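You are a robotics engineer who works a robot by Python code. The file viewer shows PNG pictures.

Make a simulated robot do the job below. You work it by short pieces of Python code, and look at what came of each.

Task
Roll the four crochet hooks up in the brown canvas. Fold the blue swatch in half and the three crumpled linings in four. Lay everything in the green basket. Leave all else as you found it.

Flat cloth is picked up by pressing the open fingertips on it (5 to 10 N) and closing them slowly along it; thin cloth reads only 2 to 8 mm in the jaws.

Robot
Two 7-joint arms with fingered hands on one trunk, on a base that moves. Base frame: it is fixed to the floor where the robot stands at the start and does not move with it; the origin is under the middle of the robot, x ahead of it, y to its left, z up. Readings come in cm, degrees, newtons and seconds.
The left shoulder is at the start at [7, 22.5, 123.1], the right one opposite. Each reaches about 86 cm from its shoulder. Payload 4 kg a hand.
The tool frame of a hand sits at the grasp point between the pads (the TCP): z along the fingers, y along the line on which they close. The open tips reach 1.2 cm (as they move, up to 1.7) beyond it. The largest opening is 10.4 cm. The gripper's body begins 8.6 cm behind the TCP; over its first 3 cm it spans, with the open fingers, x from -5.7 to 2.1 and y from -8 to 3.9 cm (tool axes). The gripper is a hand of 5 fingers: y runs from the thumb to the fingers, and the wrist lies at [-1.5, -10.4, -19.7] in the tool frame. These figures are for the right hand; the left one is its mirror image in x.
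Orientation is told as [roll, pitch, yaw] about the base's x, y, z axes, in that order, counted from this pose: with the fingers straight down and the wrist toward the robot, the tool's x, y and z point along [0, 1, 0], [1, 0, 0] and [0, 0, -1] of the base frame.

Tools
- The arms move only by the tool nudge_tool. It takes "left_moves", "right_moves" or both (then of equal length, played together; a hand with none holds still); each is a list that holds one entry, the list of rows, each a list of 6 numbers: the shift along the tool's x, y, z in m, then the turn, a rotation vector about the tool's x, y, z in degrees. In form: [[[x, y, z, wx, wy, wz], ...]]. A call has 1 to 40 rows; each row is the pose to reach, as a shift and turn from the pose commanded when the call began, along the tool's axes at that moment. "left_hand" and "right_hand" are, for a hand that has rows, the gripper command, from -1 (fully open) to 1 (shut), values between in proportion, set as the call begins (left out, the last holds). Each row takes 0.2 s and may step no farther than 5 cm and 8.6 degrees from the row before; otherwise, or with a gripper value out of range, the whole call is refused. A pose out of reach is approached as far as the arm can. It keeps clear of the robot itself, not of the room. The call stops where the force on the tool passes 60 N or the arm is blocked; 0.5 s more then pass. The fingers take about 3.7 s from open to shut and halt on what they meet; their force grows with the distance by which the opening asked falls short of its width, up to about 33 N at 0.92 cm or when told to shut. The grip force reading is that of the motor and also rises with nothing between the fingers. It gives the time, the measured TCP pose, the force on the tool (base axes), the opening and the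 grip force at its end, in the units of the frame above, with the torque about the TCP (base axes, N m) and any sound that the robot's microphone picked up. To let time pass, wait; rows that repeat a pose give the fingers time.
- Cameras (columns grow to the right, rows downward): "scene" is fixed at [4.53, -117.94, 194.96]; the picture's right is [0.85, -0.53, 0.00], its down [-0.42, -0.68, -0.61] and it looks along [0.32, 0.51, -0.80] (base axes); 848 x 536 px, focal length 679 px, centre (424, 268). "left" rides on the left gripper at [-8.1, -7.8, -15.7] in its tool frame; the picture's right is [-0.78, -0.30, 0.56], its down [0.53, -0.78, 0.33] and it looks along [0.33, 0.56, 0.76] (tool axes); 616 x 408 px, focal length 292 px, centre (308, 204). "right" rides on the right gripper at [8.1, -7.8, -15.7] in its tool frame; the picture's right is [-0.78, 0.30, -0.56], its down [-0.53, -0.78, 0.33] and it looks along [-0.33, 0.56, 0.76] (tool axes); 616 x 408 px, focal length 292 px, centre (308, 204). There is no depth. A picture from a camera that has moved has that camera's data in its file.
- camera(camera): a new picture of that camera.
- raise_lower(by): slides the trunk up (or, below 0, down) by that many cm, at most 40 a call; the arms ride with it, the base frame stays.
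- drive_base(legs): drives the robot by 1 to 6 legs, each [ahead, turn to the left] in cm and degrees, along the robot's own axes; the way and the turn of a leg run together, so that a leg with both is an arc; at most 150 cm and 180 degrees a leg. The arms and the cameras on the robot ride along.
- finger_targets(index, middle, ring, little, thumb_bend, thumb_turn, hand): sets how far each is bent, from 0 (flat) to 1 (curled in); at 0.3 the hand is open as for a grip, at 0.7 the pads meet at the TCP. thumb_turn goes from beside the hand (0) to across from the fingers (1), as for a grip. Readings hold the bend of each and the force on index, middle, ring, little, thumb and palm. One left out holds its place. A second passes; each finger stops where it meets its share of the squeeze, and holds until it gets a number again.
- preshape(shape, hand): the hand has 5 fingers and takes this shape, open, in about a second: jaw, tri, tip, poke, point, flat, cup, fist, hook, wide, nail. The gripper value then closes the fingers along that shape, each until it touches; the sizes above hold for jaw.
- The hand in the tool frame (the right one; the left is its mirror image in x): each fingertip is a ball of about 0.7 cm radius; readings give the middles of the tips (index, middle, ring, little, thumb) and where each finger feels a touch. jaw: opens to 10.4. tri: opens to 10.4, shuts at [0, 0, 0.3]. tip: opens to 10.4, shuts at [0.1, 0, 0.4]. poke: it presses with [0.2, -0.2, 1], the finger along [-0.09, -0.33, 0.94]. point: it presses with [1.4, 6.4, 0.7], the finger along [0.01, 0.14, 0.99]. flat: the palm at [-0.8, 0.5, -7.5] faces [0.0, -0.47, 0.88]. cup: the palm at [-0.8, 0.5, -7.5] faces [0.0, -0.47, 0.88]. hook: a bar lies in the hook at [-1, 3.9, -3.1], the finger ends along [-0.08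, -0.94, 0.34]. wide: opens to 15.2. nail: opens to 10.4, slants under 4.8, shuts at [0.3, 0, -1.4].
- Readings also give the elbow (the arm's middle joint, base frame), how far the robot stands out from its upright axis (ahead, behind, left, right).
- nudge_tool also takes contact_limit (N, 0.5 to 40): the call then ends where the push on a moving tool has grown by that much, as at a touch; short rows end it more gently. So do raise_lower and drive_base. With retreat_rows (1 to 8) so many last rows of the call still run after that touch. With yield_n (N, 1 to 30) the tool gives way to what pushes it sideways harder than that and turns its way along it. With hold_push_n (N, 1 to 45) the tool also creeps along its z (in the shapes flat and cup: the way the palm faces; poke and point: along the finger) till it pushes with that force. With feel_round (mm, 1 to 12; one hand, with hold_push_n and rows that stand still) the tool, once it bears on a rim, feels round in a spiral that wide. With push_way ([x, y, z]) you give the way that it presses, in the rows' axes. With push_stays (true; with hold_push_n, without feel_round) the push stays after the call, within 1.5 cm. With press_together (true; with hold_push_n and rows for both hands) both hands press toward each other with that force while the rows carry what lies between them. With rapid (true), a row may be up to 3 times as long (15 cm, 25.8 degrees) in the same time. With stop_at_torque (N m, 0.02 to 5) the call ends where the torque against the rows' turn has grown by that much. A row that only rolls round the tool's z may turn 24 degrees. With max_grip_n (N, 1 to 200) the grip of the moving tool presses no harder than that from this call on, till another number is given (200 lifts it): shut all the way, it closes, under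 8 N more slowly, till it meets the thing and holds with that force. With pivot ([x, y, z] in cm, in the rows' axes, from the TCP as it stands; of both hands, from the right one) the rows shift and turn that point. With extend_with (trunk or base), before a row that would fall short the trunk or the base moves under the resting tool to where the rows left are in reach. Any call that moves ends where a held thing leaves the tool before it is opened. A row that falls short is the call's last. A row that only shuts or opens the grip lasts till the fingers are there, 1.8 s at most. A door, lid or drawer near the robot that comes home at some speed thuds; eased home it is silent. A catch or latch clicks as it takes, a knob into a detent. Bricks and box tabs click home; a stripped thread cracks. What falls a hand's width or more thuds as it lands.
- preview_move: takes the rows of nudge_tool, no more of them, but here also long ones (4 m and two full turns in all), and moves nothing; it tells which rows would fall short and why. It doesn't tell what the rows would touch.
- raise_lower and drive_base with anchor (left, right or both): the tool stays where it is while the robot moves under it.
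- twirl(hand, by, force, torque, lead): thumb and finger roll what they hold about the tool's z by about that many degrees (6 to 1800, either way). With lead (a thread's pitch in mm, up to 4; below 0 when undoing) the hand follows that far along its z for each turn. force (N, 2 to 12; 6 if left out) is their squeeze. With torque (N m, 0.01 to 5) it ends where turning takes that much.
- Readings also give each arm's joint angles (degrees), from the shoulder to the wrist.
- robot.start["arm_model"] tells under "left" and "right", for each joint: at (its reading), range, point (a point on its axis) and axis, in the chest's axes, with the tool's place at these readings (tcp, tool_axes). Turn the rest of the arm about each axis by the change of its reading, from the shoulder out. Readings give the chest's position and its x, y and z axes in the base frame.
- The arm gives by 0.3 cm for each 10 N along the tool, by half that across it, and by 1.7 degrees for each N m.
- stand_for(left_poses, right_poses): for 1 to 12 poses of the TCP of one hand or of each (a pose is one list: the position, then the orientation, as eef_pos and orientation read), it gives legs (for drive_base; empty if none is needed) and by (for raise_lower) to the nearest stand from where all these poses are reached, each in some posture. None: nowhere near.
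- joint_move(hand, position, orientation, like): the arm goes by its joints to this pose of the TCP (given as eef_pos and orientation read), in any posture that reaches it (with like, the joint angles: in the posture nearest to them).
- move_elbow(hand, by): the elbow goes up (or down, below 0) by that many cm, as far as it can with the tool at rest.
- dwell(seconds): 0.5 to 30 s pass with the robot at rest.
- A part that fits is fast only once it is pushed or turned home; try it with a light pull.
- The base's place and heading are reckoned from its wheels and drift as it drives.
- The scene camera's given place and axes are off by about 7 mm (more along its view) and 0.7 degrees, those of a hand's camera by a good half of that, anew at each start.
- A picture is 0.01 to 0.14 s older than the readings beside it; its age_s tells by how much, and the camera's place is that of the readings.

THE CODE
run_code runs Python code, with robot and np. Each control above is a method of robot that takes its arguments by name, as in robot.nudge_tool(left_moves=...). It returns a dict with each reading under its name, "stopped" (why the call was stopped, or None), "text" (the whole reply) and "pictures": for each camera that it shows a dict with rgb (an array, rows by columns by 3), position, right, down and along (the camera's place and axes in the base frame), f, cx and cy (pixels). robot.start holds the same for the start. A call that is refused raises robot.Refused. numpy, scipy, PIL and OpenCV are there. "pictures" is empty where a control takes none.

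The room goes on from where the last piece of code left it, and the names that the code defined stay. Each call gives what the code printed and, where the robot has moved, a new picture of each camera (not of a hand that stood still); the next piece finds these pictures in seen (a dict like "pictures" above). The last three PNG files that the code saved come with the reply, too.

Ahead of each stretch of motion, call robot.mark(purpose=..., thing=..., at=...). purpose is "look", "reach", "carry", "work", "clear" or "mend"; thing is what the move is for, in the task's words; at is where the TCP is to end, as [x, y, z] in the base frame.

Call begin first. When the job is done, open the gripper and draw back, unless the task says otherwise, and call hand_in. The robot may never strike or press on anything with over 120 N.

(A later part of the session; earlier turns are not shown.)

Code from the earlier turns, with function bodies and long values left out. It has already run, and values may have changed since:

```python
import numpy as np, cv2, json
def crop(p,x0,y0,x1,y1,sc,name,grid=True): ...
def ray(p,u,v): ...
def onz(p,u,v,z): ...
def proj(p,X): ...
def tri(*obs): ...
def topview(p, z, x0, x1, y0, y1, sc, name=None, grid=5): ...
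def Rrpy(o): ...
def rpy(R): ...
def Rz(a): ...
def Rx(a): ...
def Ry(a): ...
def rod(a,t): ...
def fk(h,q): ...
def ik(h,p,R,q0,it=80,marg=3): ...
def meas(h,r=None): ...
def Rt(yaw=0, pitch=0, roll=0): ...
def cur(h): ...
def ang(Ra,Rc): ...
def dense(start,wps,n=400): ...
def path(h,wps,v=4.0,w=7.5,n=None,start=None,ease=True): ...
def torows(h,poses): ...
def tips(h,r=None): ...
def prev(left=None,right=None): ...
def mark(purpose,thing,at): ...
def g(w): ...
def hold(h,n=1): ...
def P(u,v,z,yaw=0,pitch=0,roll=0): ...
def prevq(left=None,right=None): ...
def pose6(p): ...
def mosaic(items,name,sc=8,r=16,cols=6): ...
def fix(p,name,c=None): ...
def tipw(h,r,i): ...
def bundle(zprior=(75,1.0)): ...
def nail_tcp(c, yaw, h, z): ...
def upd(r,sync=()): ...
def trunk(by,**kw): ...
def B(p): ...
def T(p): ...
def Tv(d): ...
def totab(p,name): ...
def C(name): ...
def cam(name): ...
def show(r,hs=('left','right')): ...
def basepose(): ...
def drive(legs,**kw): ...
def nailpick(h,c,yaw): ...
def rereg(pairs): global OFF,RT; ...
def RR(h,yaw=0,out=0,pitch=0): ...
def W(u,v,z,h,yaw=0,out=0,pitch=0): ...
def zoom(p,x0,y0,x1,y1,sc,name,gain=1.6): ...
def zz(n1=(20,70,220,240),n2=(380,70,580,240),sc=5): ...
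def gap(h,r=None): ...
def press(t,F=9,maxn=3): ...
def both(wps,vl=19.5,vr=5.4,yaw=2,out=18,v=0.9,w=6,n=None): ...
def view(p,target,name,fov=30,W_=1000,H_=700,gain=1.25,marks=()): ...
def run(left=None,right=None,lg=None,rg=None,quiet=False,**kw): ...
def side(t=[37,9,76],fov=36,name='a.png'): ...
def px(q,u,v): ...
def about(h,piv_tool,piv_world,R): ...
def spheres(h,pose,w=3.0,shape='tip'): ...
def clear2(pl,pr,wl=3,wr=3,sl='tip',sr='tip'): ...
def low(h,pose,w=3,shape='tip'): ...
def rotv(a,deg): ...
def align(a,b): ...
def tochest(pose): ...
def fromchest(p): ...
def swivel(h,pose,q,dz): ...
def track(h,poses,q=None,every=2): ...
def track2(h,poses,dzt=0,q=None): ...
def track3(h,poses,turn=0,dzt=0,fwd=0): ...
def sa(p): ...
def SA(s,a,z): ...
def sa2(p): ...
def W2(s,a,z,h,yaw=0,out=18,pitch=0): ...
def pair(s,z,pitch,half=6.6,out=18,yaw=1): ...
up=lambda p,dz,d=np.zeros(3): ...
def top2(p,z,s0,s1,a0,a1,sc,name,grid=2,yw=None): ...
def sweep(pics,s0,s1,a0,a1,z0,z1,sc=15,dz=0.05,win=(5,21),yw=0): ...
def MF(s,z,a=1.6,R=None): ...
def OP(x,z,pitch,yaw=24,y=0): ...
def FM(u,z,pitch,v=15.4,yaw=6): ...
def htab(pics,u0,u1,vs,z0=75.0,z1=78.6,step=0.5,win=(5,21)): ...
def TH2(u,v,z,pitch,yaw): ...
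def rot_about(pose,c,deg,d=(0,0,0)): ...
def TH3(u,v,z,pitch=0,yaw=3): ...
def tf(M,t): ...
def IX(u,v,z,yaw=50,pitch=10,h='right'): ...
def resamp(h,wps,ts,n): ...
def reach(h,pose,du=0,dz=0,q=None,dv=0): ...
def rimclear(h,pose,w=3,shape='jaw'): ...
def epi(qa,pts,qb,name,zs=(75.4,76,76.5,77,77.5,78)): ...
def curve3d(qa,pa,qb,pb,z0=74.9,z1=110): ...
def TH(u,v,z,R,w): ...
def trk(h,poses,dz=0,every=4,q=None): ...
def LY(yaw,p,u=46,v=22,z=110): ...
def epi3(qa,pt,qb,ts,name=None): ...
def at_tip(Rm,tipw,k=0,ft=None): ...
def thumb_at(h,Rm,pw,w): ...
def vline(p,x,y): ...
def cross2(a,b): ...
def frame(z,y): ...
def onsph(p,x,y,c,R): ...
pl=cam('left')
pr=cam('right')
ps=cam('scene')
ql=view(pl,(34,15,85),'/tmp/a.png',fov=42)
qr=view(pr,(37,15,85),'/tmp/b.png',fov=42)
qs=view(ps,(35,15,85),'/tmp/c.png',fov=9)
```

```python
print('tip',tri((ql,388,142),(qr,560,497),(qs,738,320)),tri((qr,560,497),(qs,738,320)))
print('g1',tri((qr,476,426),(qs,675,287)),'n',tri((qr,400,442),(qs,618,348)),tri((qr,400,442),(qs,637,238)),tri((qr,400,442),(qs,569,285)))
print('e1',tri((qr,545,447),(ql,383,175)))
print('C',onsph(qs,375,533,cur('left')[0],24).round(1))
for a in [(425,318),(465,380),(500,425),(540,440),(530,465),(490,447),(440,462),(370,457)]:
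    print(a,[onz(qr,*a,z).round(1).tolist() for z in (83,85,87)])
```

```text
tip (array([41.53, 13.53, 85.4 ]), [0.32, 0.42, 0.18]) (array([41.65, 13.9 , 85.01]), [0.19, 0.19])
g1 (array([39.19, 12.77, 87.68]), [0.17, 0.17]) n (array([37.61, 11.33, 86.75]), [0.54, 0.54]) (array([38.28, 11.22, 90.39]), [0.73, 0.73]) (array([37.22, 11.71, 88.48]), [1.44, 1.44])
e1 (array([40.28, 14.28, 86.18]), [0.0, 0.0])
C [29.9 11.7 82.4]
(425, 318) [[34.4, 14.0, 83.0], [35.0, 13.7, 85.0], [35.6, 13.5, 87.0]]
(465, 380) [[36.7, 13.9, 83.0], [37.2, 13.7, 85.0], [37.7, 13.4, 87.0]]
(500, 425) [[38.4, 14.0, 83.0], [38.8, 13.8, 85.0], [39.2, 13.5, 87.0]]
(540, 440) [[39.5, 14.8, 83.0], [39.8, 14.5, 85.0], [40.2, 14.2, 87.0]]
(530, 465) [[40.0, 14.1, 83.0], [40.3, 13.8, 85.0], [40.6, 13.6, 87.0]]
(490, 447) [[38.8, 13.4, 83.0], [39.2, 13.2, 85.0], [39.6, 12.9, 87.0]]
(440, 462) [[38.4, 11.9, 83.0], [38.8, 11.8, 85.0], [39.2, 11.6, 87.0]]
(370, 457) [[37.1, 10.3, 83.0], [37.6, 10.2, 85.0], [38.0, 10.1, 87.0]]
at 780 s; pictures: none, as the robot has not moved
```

```python
dd=np.array([0.87,0.5,0]);Rg=frame(-dd*0.5+[0,0,-0.87],(-0.5,0.87,0));pg=np.array([39.9,13.5,86.9])
pre=(pg-Rg[:,2]*3.0+dd*1.0,Rg)
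w_=path('right',[(pg+dd*6+[0,0,9],Rg),pre],v=3,w=7);trk('right',w_+[(pg,Rg)])
print(min(clear2(cur('left'),x,0,3.2,'jaw','jaw')[0] for x in w_+[(pg,Rg)]))
mark('mend','orange lining',pg)
r=run(right=w_,rg=g(3.2))
pl=cam('left');pr=cam('right');ps=cam('scene')
ql=view(pl,pg,'/tmp/a.png',fov=24);qr=view(pr,pg,'/tmp/b.png',fov=35);qs=view(ps,pg,'/tmp/c.png',fov=6)
```

```text
0 [ 89  22 -84  86 106 -63 -27] err 0.0 elb(chest) [ 38. -33.  -0.] wr [54. -7.  3.]
4 [ 82  13 -84  70 119 -81 -45] err 0.0 elb(chest) [ 39. -28.  -4.] wr [58. -3. -3.]
8 [ 73   7 -88  62 121 -88 -56] err 0.0 elb(chest) [ 39. -25. -10.] wr [ 57.  -0. -15.]
11 [ 68  12 -91  70 118 -83 -56] err 0.0 elb(chest) [ 37. -27. -12.] wr [ 54.  -2. -20.]
7.9
t 782.7 stopped: None chest z 123.13
  right uvz [42.02 14.68 89.41] rpy [ 3.010e+01 -1.000e-01  1.198e+02] F [ 0.3 -2.6  1.8] w 2.99 gf 0.0 ff [0.0, 0.0, 0.0, 0.0, 0.1, 0.0]
    idx [40.22 16.31 89.41] thb [43.07 12.54 89.12] mid [41.6 17.  88.5] q [70, 9, -90, 64, 120, -86, -57] elb [ 40. -14. 112.]
  | stops so far: 1
at 783 s; pictures: scene, right, a.png, b.png, c.png
```

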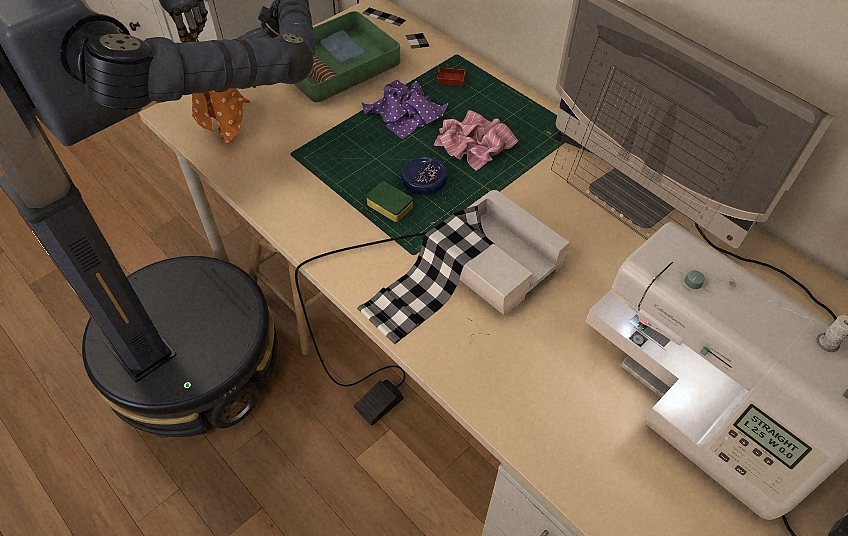

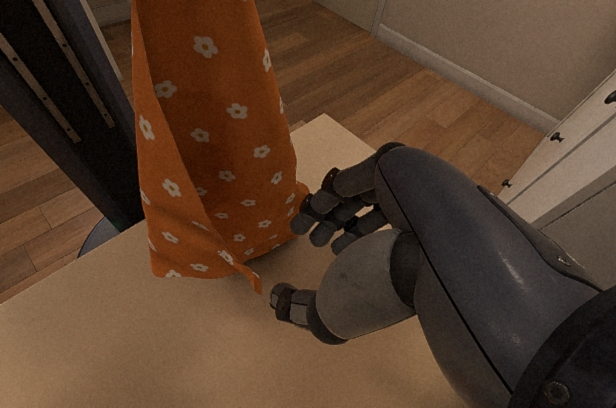

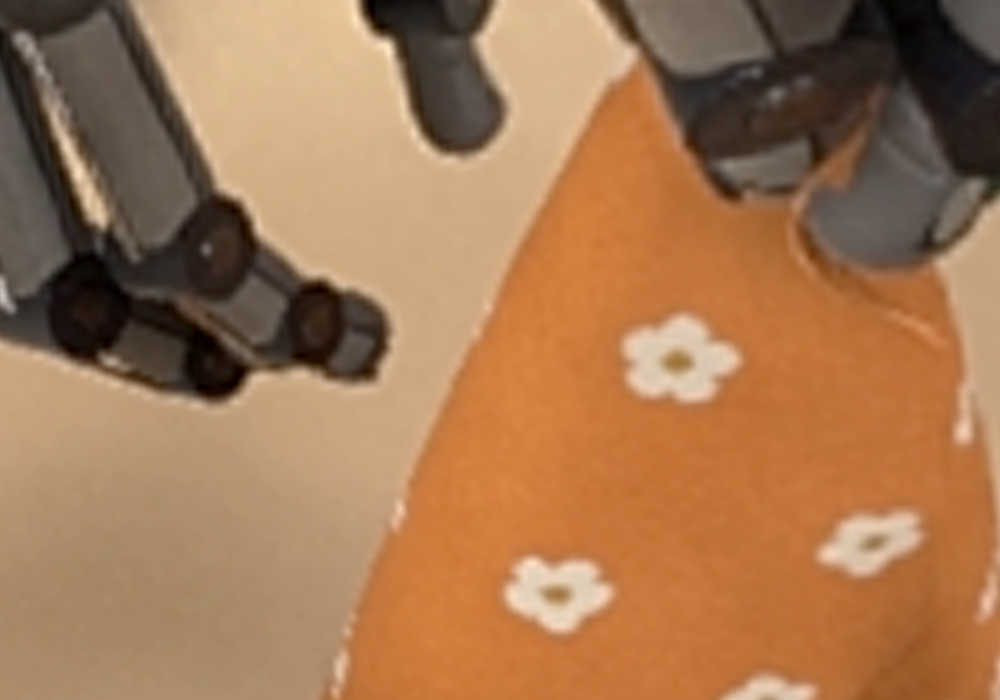

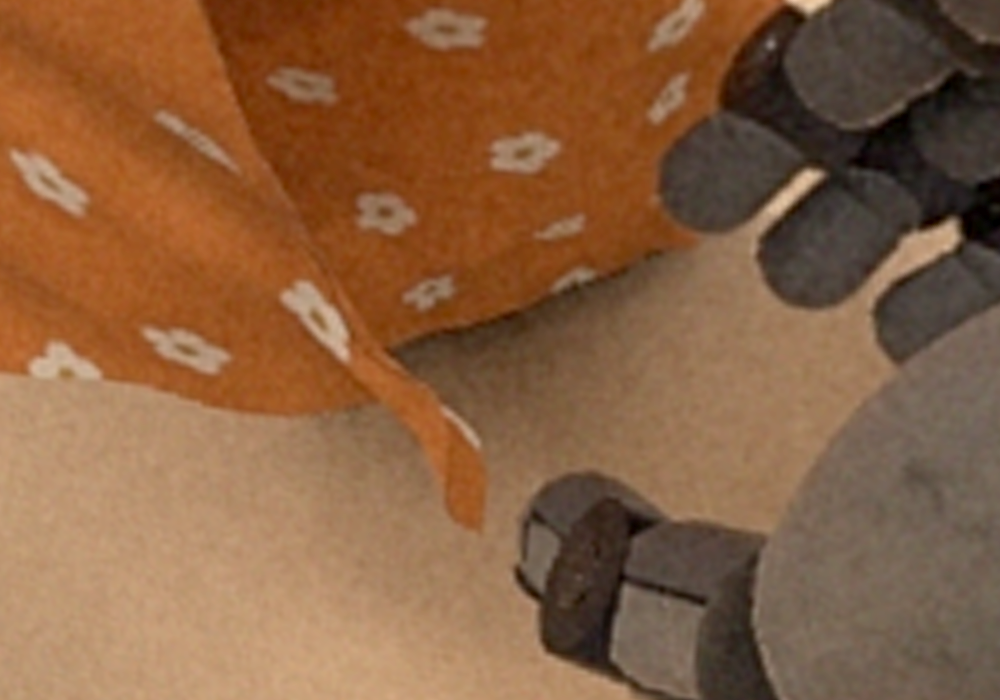

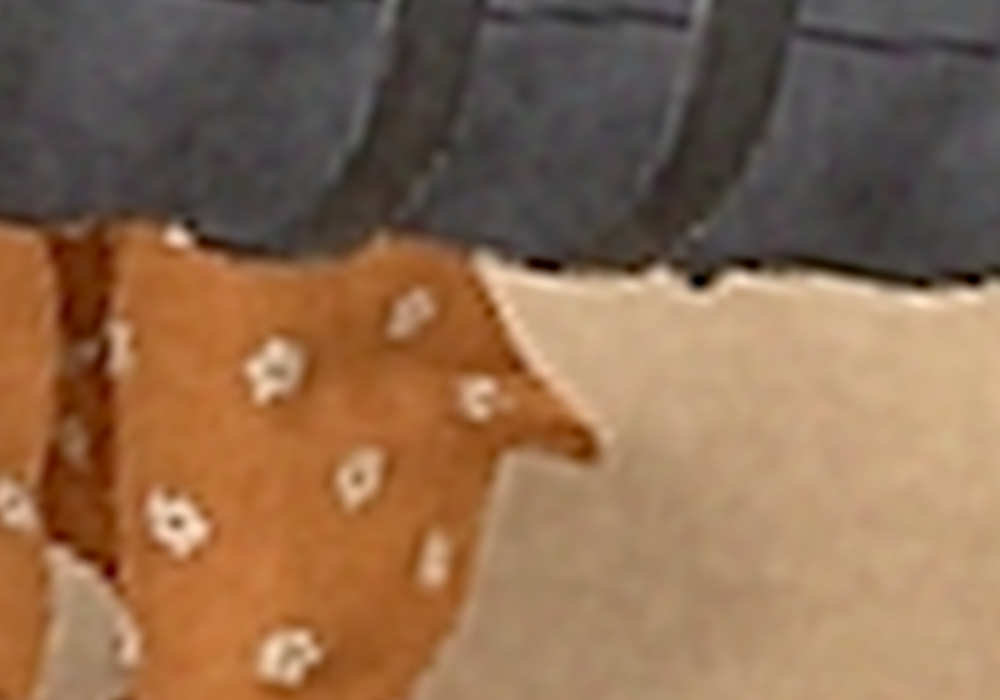

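```python
c0=cur('right')
for k,(a,b) in {'tip':((472,530),(598,462)),'g1':((316,318),(481,397)),'n':((186,350),(358,478)),'u':((197,141),(408,314)),'e':((64,365),(435,560))}.items():
    X,e=tri((qr,*a),(qs,*b));print(k,X,e,((X-c0[0])@c0[1]).round(1))
for X,e in curve3d(qr,[(245,120),(300,225),(380,345),(440,400)],qs,[(440,190),(475,255),(520,335),(560,385),(600,435)]): print('top',X,e,((X-c0[0])@c0[1]).round(1))
for X,e in curve3d(qr,[(435,465),(385,405),(300,415),(180,395)],qs,[(598,462),(505,452),(490,510),(470,600),(440,660)]): print('bot',X,e,((X-c0[0])@c0[1]).round(1))
```

```text
tip [41.26 12.13 84.81] [0.05, 0.05] [-0.6 -1.9  5.1]
g1 [38.56 11.55 87.63] [0.09, 0.09] [ 3.1 -1.   3.9]
n [36.62 10.62 86.44] [0.88, 0.88] [ 4.3 -0.9  6. ]
u [37.   11.21 90.24] [0.05, 0.05] [ 5.7 -0.5  2.4]
e [36.56  8.66 86.41] [0.11, 0.11] [ 5.2 -2.5  6.6]
top [38.07 11.54 91.97] [0.0, 0.0] [ 5.6 -0.8  0.4]
top [38.69 11.63 90.5 ] [0.0, 0.0] [ 4.4 -1.   1.4]
top [39.59 11.96 88.47] [0.01, 0.01] [ 2.6 -1.2  2.7]
top [40.21 12.38 87.36] [0.01, 0.01] [ 1.3 -1.1  3.2]
bot [40.26 12.17 85.21] [0.01, 0.01] [ 0.3 -1.3  5.1]
bot [39.31 11.98 85.75] [0.01, 0.01] [ 1.4 -1.   5.1]
bot [38.56 11.   85.17] [0.0, 0.0] [ 2.1 -1.5  6.2]
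bot [38.09  9.67 86.84] [0.0, 0.0] [ 3.9 -2.4  5.3]
at 783 s; pictures: none, as the robot has not moved
```

```python
tg=(c0[0]+c0[1]@np.array([1.7,-1.15,3.95]),c0[1]);mid=(c0[0]+c0[1]@np.array([0.8,-1.1,1.5]),c0[1])
mark('mend','orange lining',tg[0])
r=run(right=path('right',[mid,tg],v=1.2),quiet=True)
r=run(right=[tg]*8,rg=1,max_grip_n=25)
pl=cam('left');pr=cam('right');ps=cam('scene')
qr=view(pr,tg[0],'/tmp/b.png',fov=35);qs=view(ps,tg[0],'/tmp/c.png',fov=6)
print(np.linalg.norm(cur('left')[0]-cur('right')[0]))
```

```text
t 788.0 stopped: None chest z 123.12
  right uvz [39.65 12.02 86.88] rpy [ 30.1  -0.2 119.8] F [-2.7  0.4  4.5] w 0.0 gf 24.7 ff [0.0, 0.0, 0.0, 0.0, 0.0, 0.0]
    idx [38.89 11.95 86.89] thb [40.08 11.42 86.42] mid [40.1 13.  85.8] q [67, 14, -91, 72, 118, -83, -57] elb [ 39. -17. 111.]
  | stops so far: 1
21.123825398120673
at 789 s; pictures: scene, right, b.png, c.png
```

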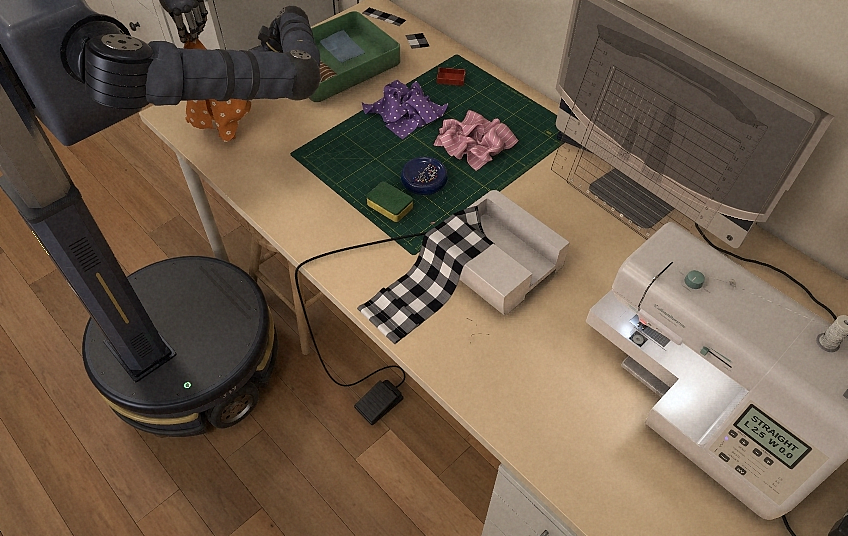

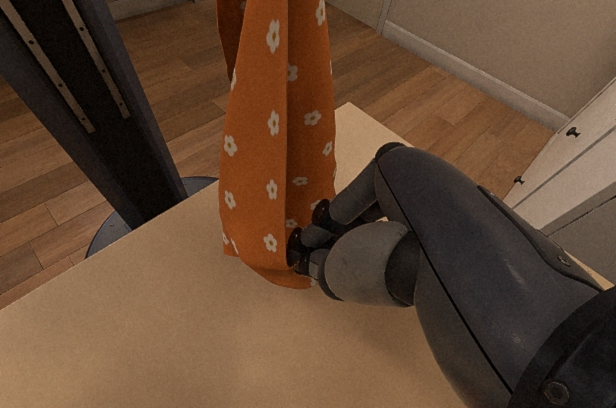

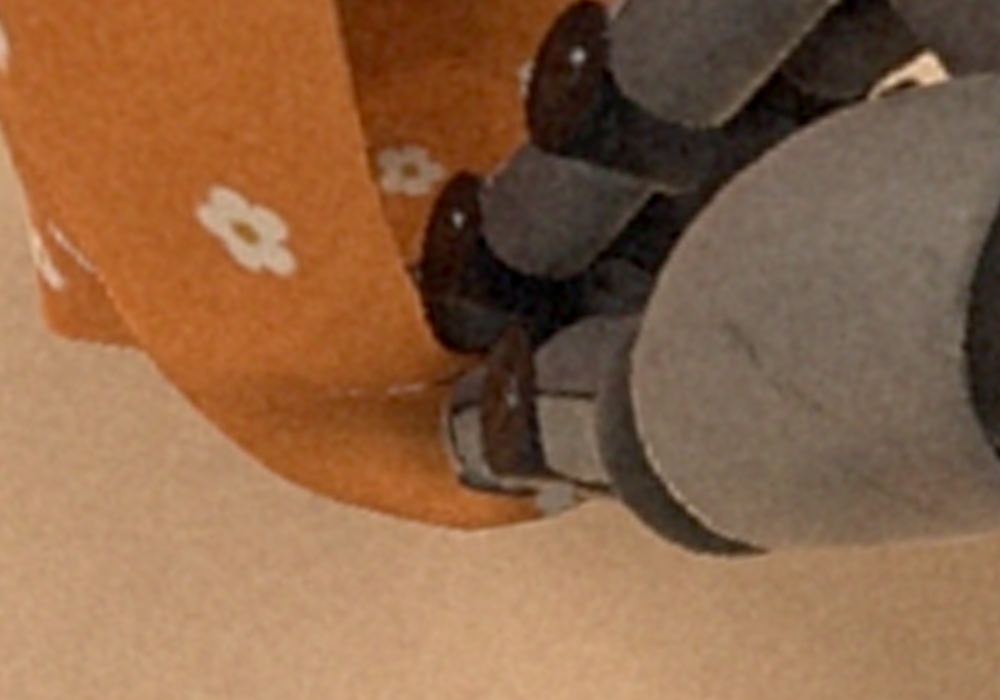

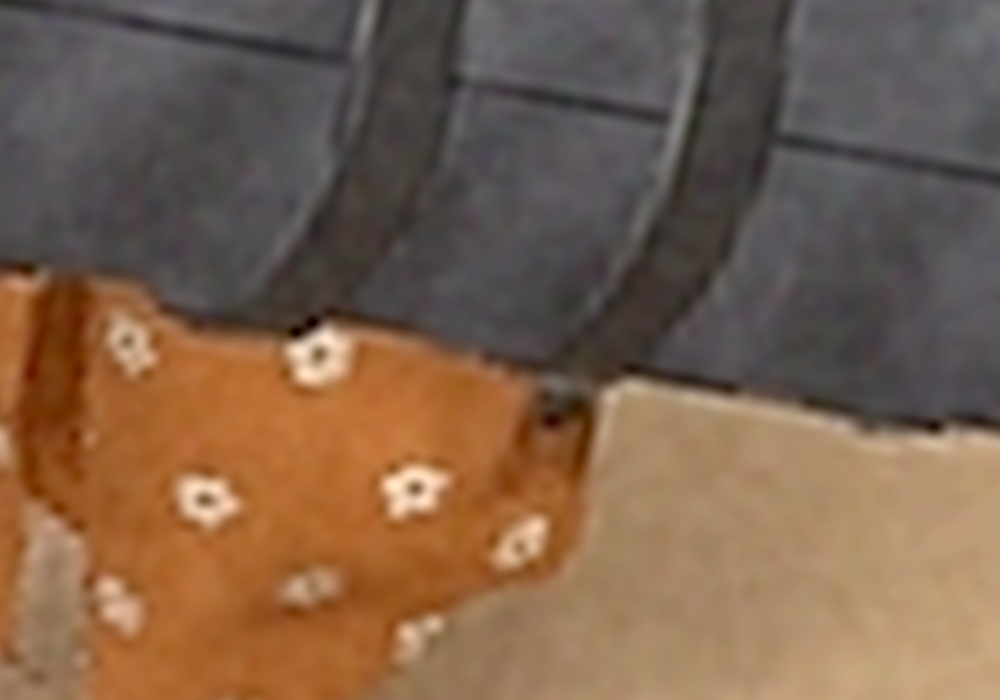

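```python
tR=W(51.8,16,106,'right',90,8,0)
b_=path('right',[tR],v=2.4,w=6)
print([ (round(float(np.linalg.norm(cur('left')[0]-y[0])),1),clear2(cur('left'),y,0,0,'jaw','jaw')[0]) for y in b_]);trk('right',b_)
mark('mend','orange lining',tR[0])
r=run(right=b_+[tR]*5)
pl=cam('left');ql=view(pl,(40,16,88),'/tmp/a.png',fov=70)
pr=cam('right');qr=view(pr,(42,16,88),'/tmp/b.png',fov=70)
ps=cam('scene');qs=view(ps,(42,16,88),'/tmp/c.png',fov=15)
```

```text
[(20.7, 8.4), (19.9, 8.1), (18.9, 8.0), (18.1, 8.2), (17.5, 8.2), (17.3, 8.2), (17.3, 8.4), (17.7, 8.7), (18.3, 9.3), (19.2, 10.0), (20.0, 10.5), (20.4, 10.7)]
0 [ 68  15 -90  73 117 -82 -56] err 0.0 elb(chest) [ 37. -29. -12.] wr [ 54.  -4. -19.]
4 [ 75  19 -86  80 116 -76 -45] err 0.0 elb(chest) [ 38. -31.  -8.] wr [ 55.  -6. -10.]
8 [ 83  21 -83  83 113 -70 -34] err 0.0 elb(chest) [ 38. -33.  -4.] wr [55. -7. -2.]
11 [ 87  22 -82  83 111 -67 -28] err 0.0 elb(chest) [ 38. -33.  -1.] wr [55. -7.  2.]
t 792.3 stopped: None chest z 122.85
  right uvz [ 51.83  15.99 105.92] rpy [ 8.1 -0.1 89.9] F [-0.1 -1.4  1.6] w 0.0 gf 25.3 ff [0.0, 0.0, 0.0, 0.0, 0.0, 0.0]
    idx [ 51.24  15.44 105.97] thb [ 52.49  16.62 105.85] mid [ 52.1  17.1 105.1] q [87, 22, -82, 83, 110, -67, -28] elb [ 40. -21. 122.]
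  | stops so far: 1
at 793 s; pictures: scene, right, a.png, b.png, c.png
```

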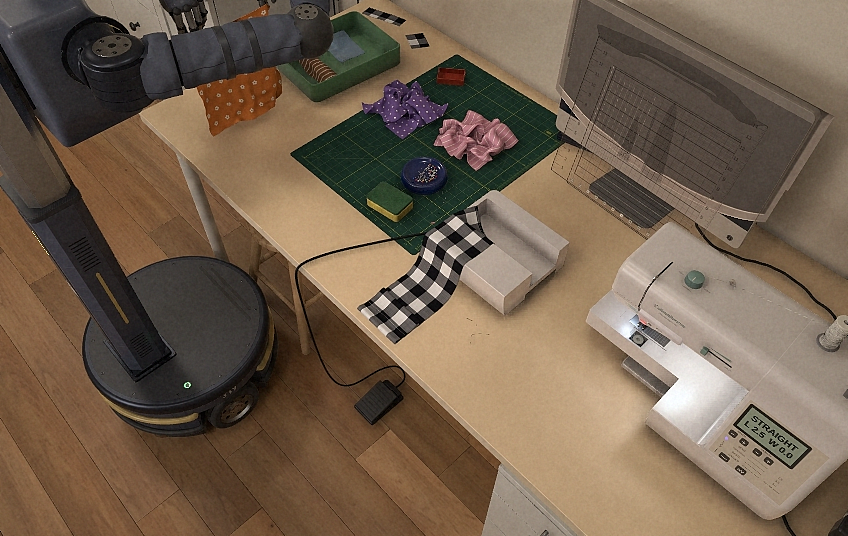

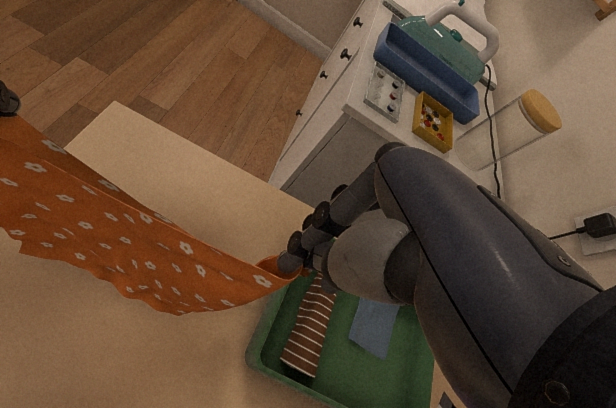

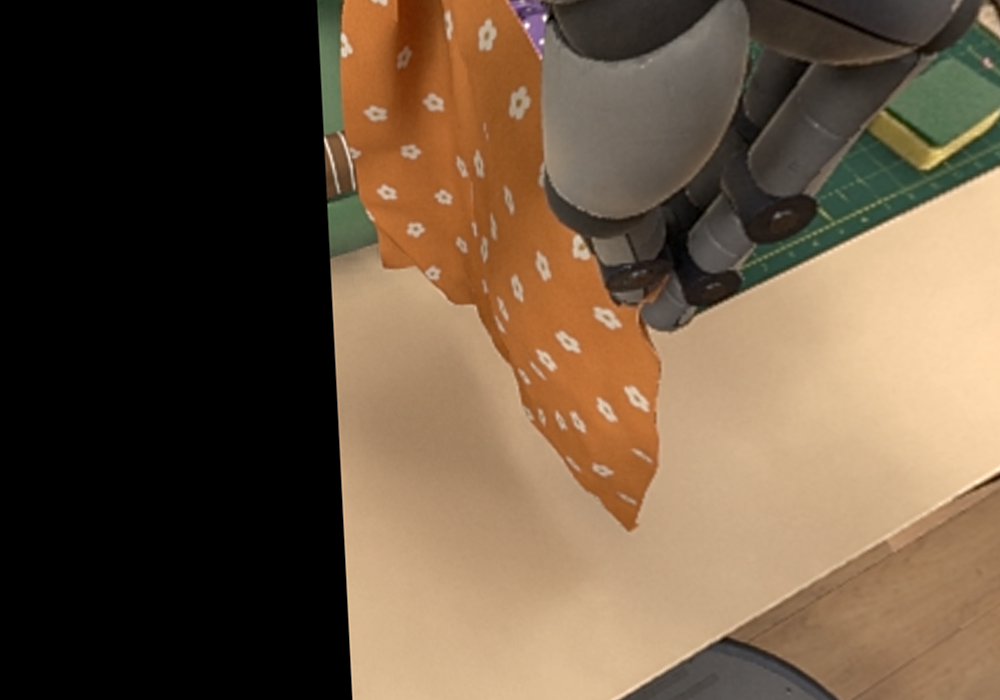

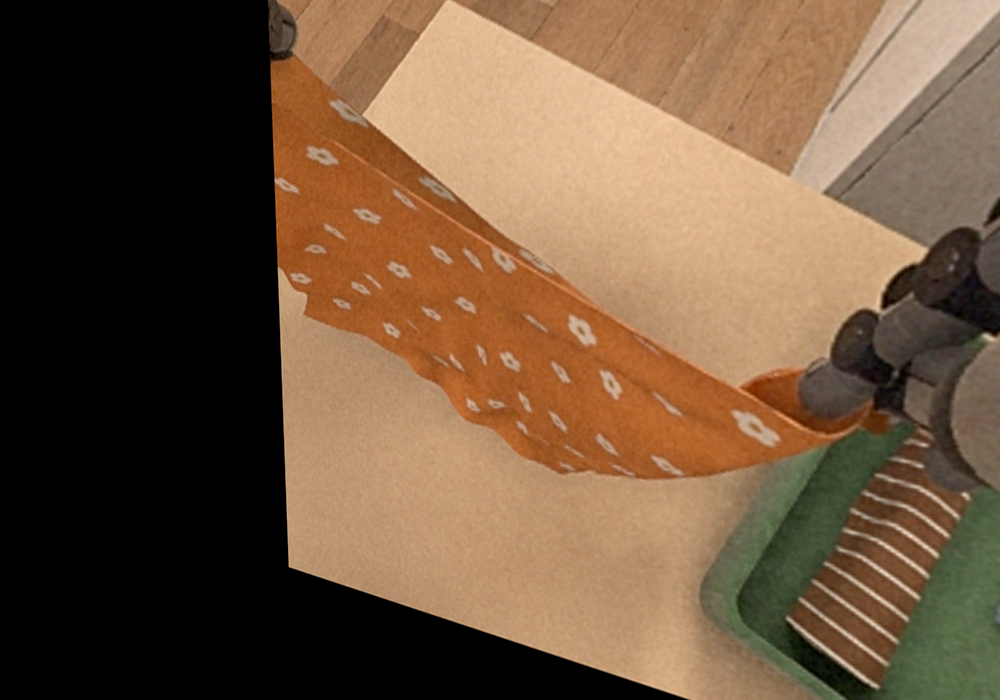

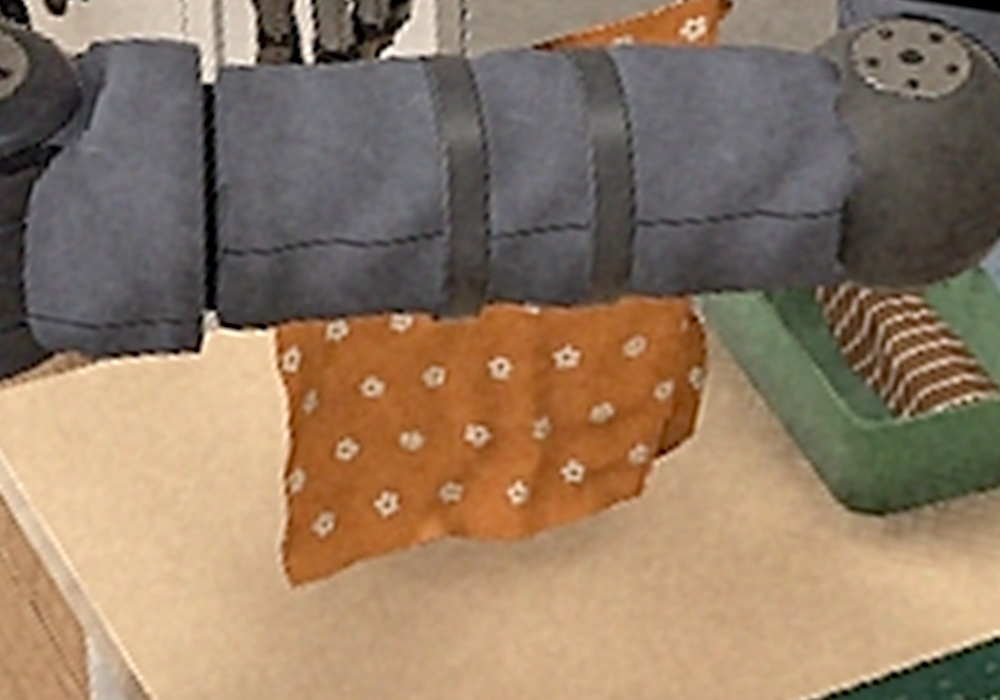

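```python
Ls=[(16,106),(30,105.5),(33.5,102),(28.5,95.5),(19.5,86.5),(12.5,80),(9,77.4)]
Lw=[cur('left')]+[(np.array([31.5,v_,z_]),Rt(-91,p_)) for (v_,z_),p_ in zip(Ls[1:],(0,0,3,5,6,6))]
Rw=[cur('right')]+[(np.array([51.8,v_,z_]),Ry(o_)@Rt(90,p_)) for (v_,z_),p_,o_ in zip(Ls[1:],(-3,-4,-5,-6,-6,-6),(6,5,4,3,2,2))]
ts=[0,12,17,25,37,46,50.5]
a_=resamp('left',Lw,ts,34);b_=resamp('right',Rw,ts,34)
print(min(clear2(x,y,0,0,'jaw','jaw')[0] for x,y in zip(a_,b_)),rimclear('right',Rw[-1],3),min(rimclear('right',y,0) for y in b_))
trk('right',b_,every=6);trk('left',a_,every=6)
```

```text
9.2 1.9 1.8
0 [ 87  20 -82  82 110 -67 -27] err 0.0 elb(chest) [ 39. -32.  -1.] wr [55. -6.  2.]
6 [ 88   7 -83  72 108 -63 -25] err 0.0 elb(chest) [ 40. -24.  -1.] wr [55.  3.  2.]
12 [ 84  -4 -85  61 104 -56 -28] err 0.0 elb(chest) [ 40. -18.  -3.] wr [54.  9. -3.]
18 [ 75   9 -88  73 100 -49 -33] err 0.0 elb(chest) [ 39. -26.  -9.] wr [ 54.   1. -12.]
24 [ 66  20 -89  77 101 -44 -44] err 0.0 elb(chest) [ 36. -32. -13.] wr [ 53.  -7. -20.]
30 [ 59  27 -87  75 104 -43 -57] err 0.0 elb(chest) [ 33. -35. -15.] wr [ 53. -14. -25.]
33 [ 57  28 -86  74 106 -44 -62] err 0.0 elb(chest) [ 32. -36. -16.] wr [ 53. -16. -27.]
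0 [ 85  50 -78 138  98 -61  -7] err 0.0 elb(chest) [30. 46. -2.] wr [33. 16.  3.]
6 [ 82  70 -75 139 110 -64 -27] err 0.0 elb(chest) [20. 53. -1.] wr [33. 25.  3.]
12 [ 75  84 -78 135 113 -62 -48] err 0.0 elb(chest) [13. 55. -1.] wr [33. 32. -2.]
18 [ 67  65 -87 136  84 -53 -27] err 0.0 elb(chest) [21. 52. -6.] wr [ 33.  23. -10.]
24 [ 58  46 -93 127  63 -52 -12] err 0.0 elb(chest) [ 28.  45. -13.] wr [ 33.  15. -18.]
30 [ 53  32 -95 116  53 -51  -6] err 0.0 elb(chest) [ 30.  38. -18.] wr [ 33.   8. -23.]
33 [ 51  28 -96 112  51 -51  -5] err 0.0 elb(chest) [ 30.  36. -19.] wr [ 33.   6. -25.]
at 793 s; pictures: none, as the robot has not moved
```

```python
mark('mend','orange lining',Rw[-1][0])
r=run(left=a_,right=b_)
pl=cam('left');pr=cam('right');ps=cam('scene')
topview(pl,75.2,20,62,0,42,20,'/tmp/a.png');topview(pr,75.2,20,62,0,42,20,'/tmp/b.png');topview(ps,75.2,20,62,0,42,20,'/tmp/c.png')
```

```text
t 800.7 stopped: None chest z 122.86
  left uvz [31.6   9.19 77.38] rpy [  0.1   6.1 -91. ] F [ 1.2  0.7 -0.7] w 0.0 gf 20.4 ff [0.0, 0.0, 0.1, 0.1, 0.1, 0.1]
    idx [30.82  9.21 76.95] thb [31.88  9.39 77.24] mid [32.6  8.7 76.7] q [51, 28, -96, 112, 51, -51, -6] elb [ 30.  48. 104.]
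  right uvz [51.82  8.96 77.35] rpy [ 2.3 -6.  89.7] F [ 0.  -0.3 -0.3] w 0.0 gf 24.7 ff [0.1, 0.0, 0.0, 0.0, 0.0, 0.0]
    idx [51.3   8.39 77.12] thb [52.48  9.58 77.41] mid [52.2 10.2 76.7] q [57, 28, -86, 74, 105, -44, -62] elb [ 34. -25. 107.]
  | stops so far: 1
at 801 s; pictures: scene, right, left, a.png, b.png, c.png
```

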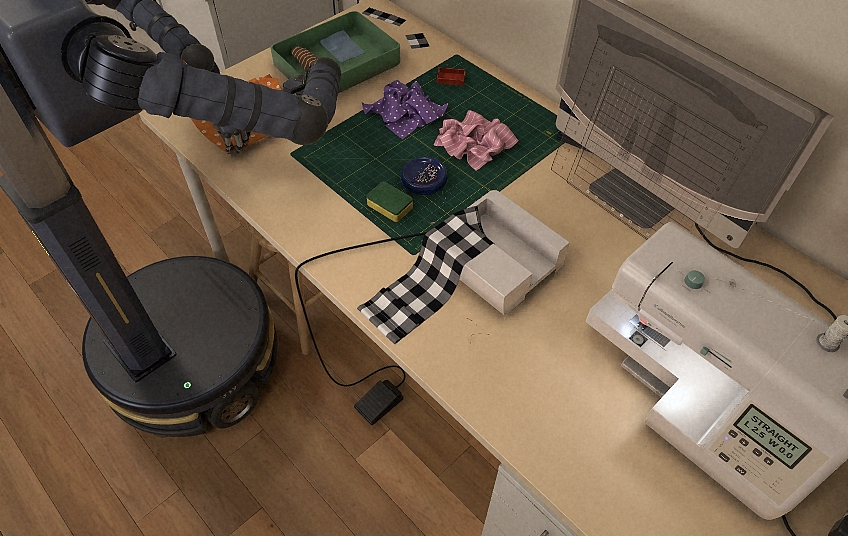

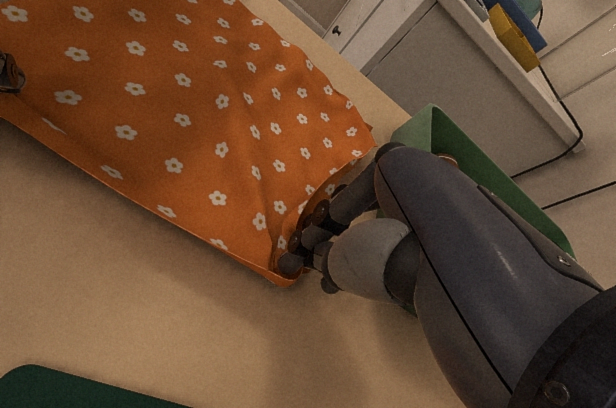

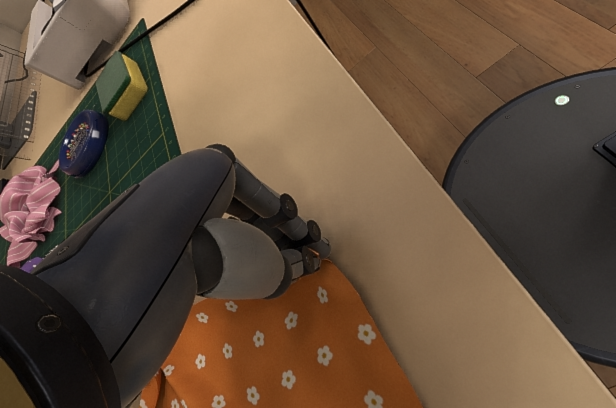

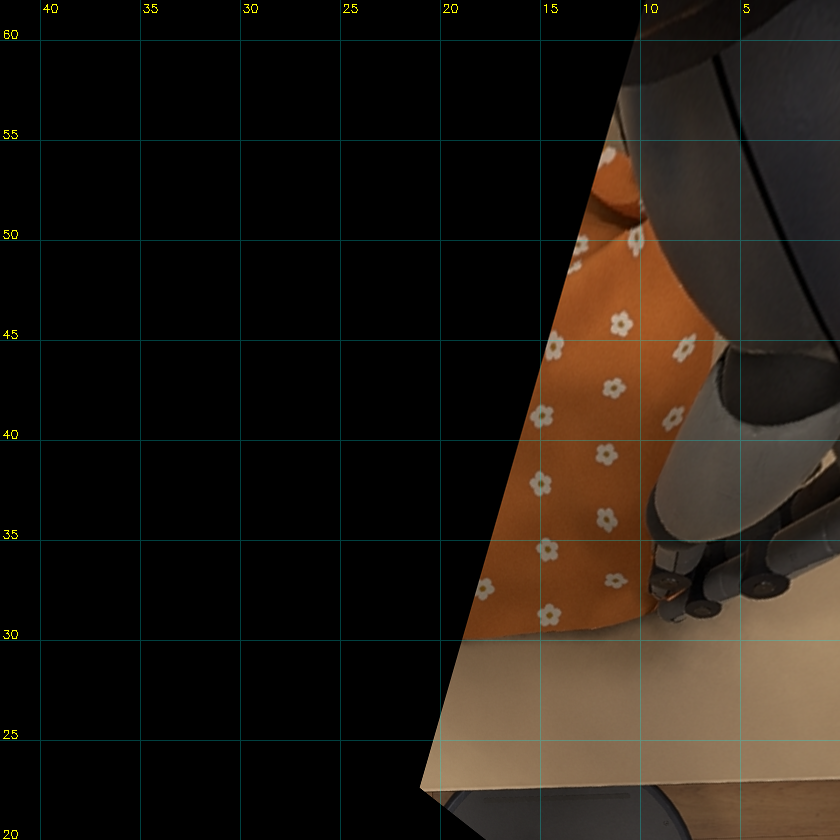

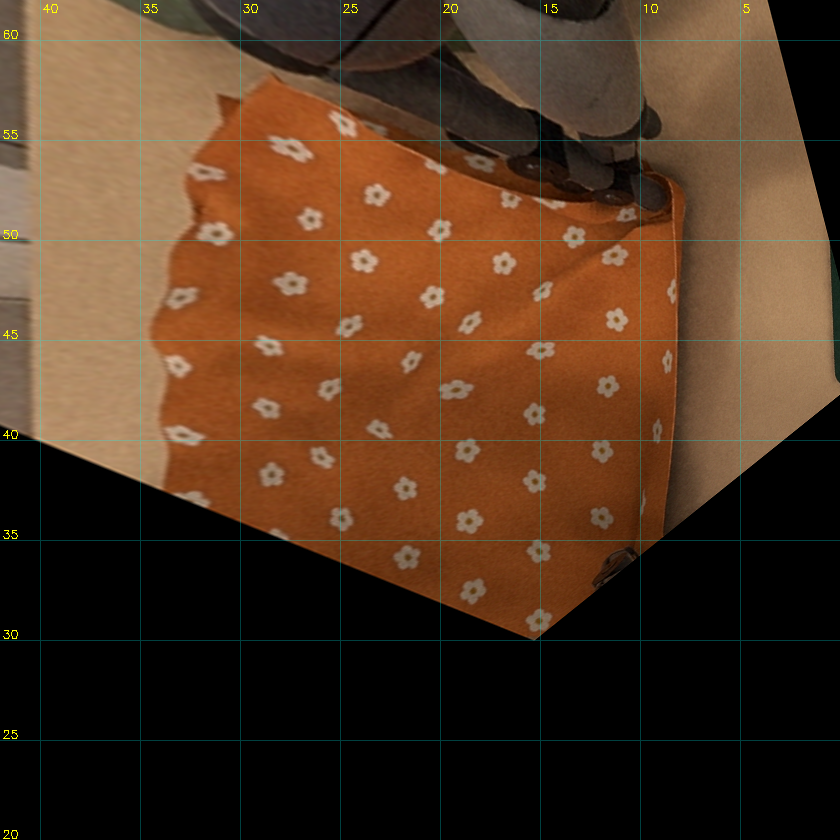

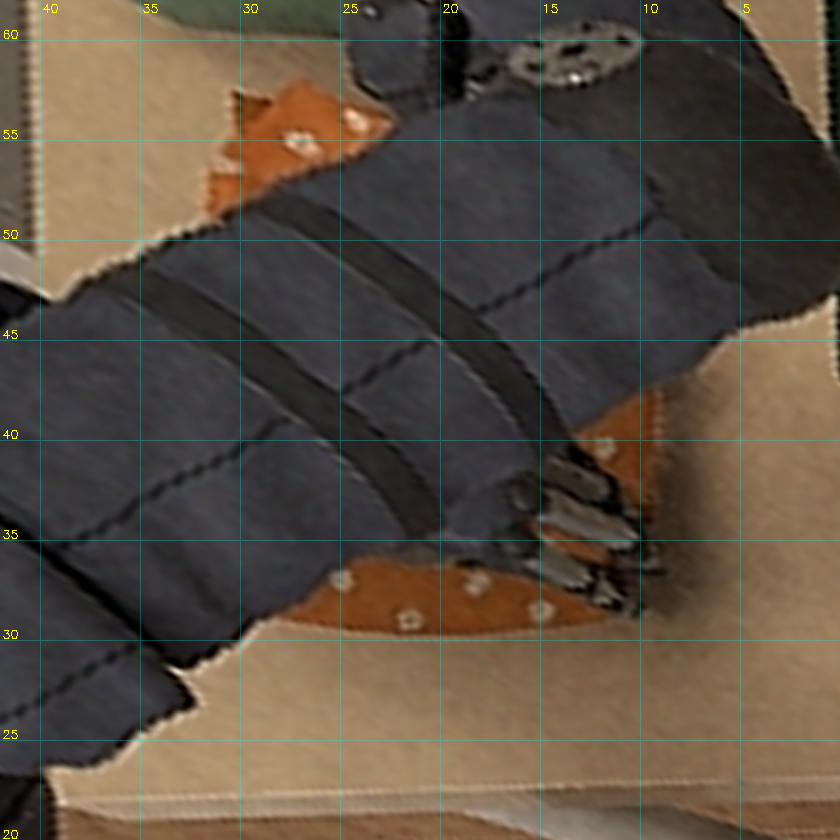

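```python
cL=cur('left');cR=cur('right')
hL=W(33,20.5,84,'left',90,0,0);hR=W(52,19,85,'right',90,0,0)
a_=[cL]*4+path('left',[up(cL,3.5),hL],n=8);b_=[cR]*4+path('right',[up(cR,3.5),hR],n=8)
mark('clear','orange lining',hR[0])
r=run(left=a_,right=b_,lg=g(3.4),rg=g(3.4),max_grip_n=20)
pl=cam('left');pr=cam('right');ps=cam('scene')
topview(pl,75.2,20,62,0,42,20,'/tmp/a.png');topview(pr,75.2,20,62,0,42,20,'/tmp/b.png');topview(ps,75.2,20,62,0,42,20,'/tmp/c.png')
```

```text
t 804.3 stopped: None chest z 122.84
  left uvz [32.93 20.48 84.02] rpy [  0.    0.2 -90.1] F [-0.5  0.   1.8] w 3.52 gf 0.0 ff [0.0, 0.1, 0.1, 0.0, 0.0, 0.0]
    idx [32.36 18.09 83.64] thb [32.93 22.95 83.72] mid [34.  18.  83.6] q [56, 54, -92, 124, 72, -44, -25] elb [ 24.  59. 111.]
  right uvz [52.01 18.91 84.98] rpy [ 0.   0.  89.8] F [1.6 0.6 1.3] w 3.3 gf 0.1 ff [0.0, 0.1, 0.1, 0.0, 0.0, 0.0]
    idx [51.38 21.34 84.55] thb [52.   16.42 84.62] mid [53.1 21.3 84.7] q [70, 16, -93, 77, 94, -46, -35] elb [ 39. -18. 112.]
  | stops so far: 1
at 804 s; pictures: scene, right, left, a.png, b.png, c.png
```

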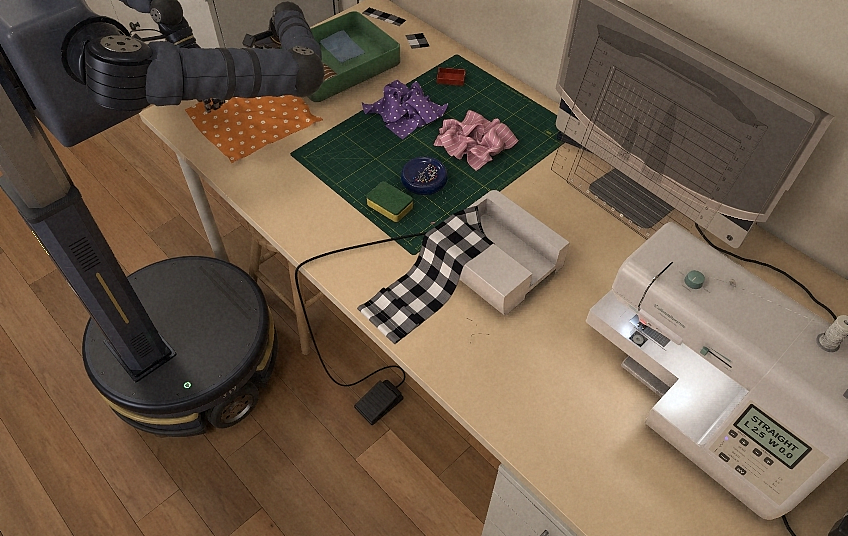

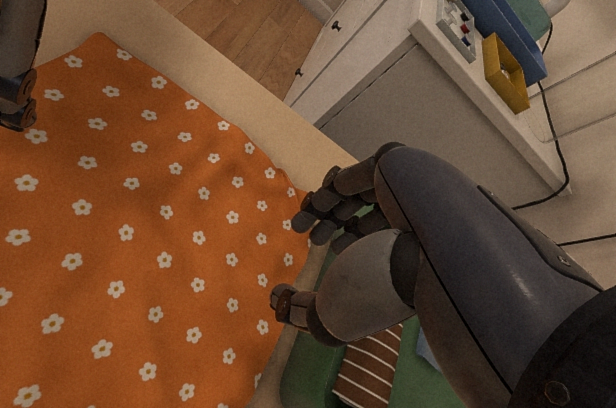

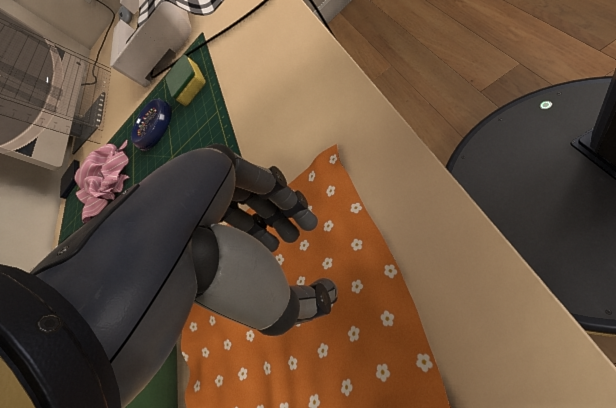

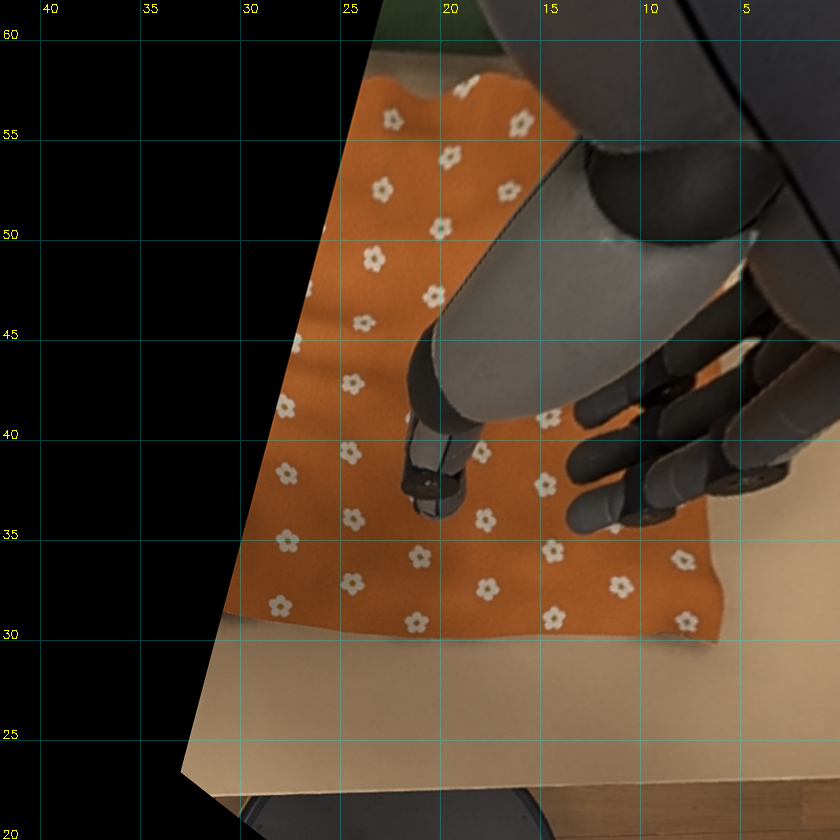

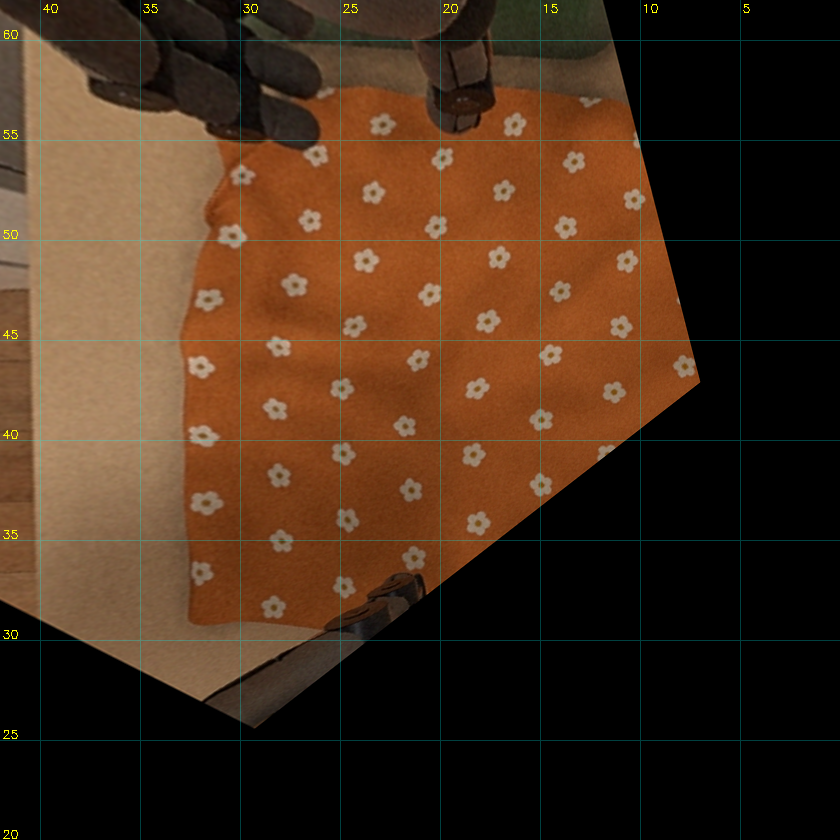

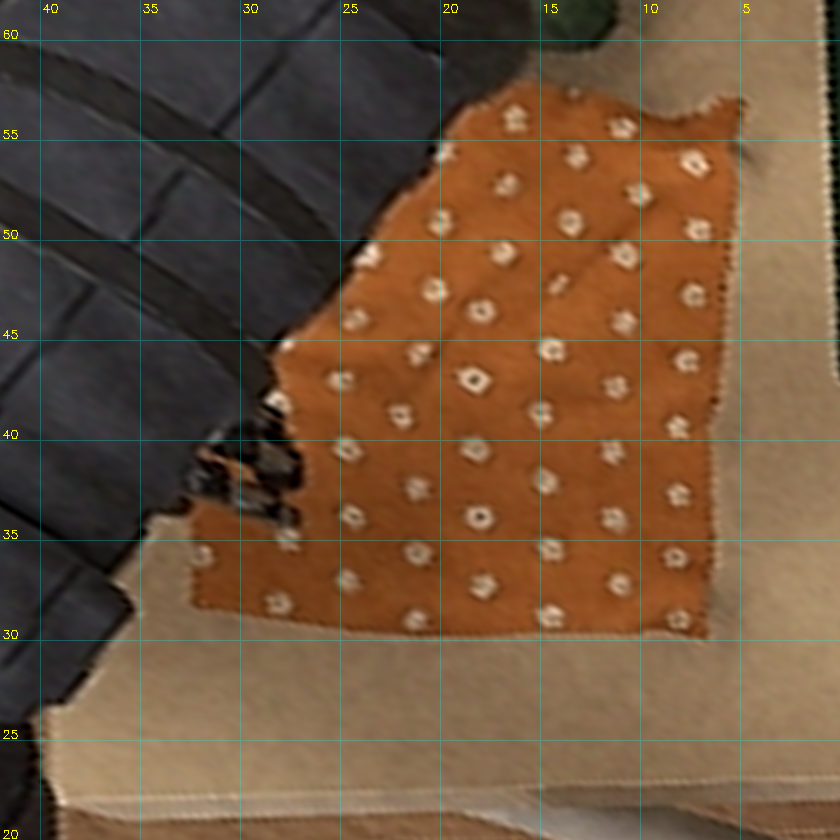

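```python
tL=W(32.9,19.85,76.4,'left',93,0,0);tR=W(53.8,18.55,76.4,'right',86,0,0)
print(rimclear('right',tR,3.4),rimclear('right',tR,0),clear2(tL,tR,3.4,3.4,'jaw','jaw'),reach('right',tR))
```

```text
0.2 0.2 (9.0, [37.0, 17.0, 84.0]) ([62, 11, -93, 63, 95, -40, -45], 0.0, [36.0, -27.0, -16.0])
at 804 s; pictures: none, as the robot has not moved
```

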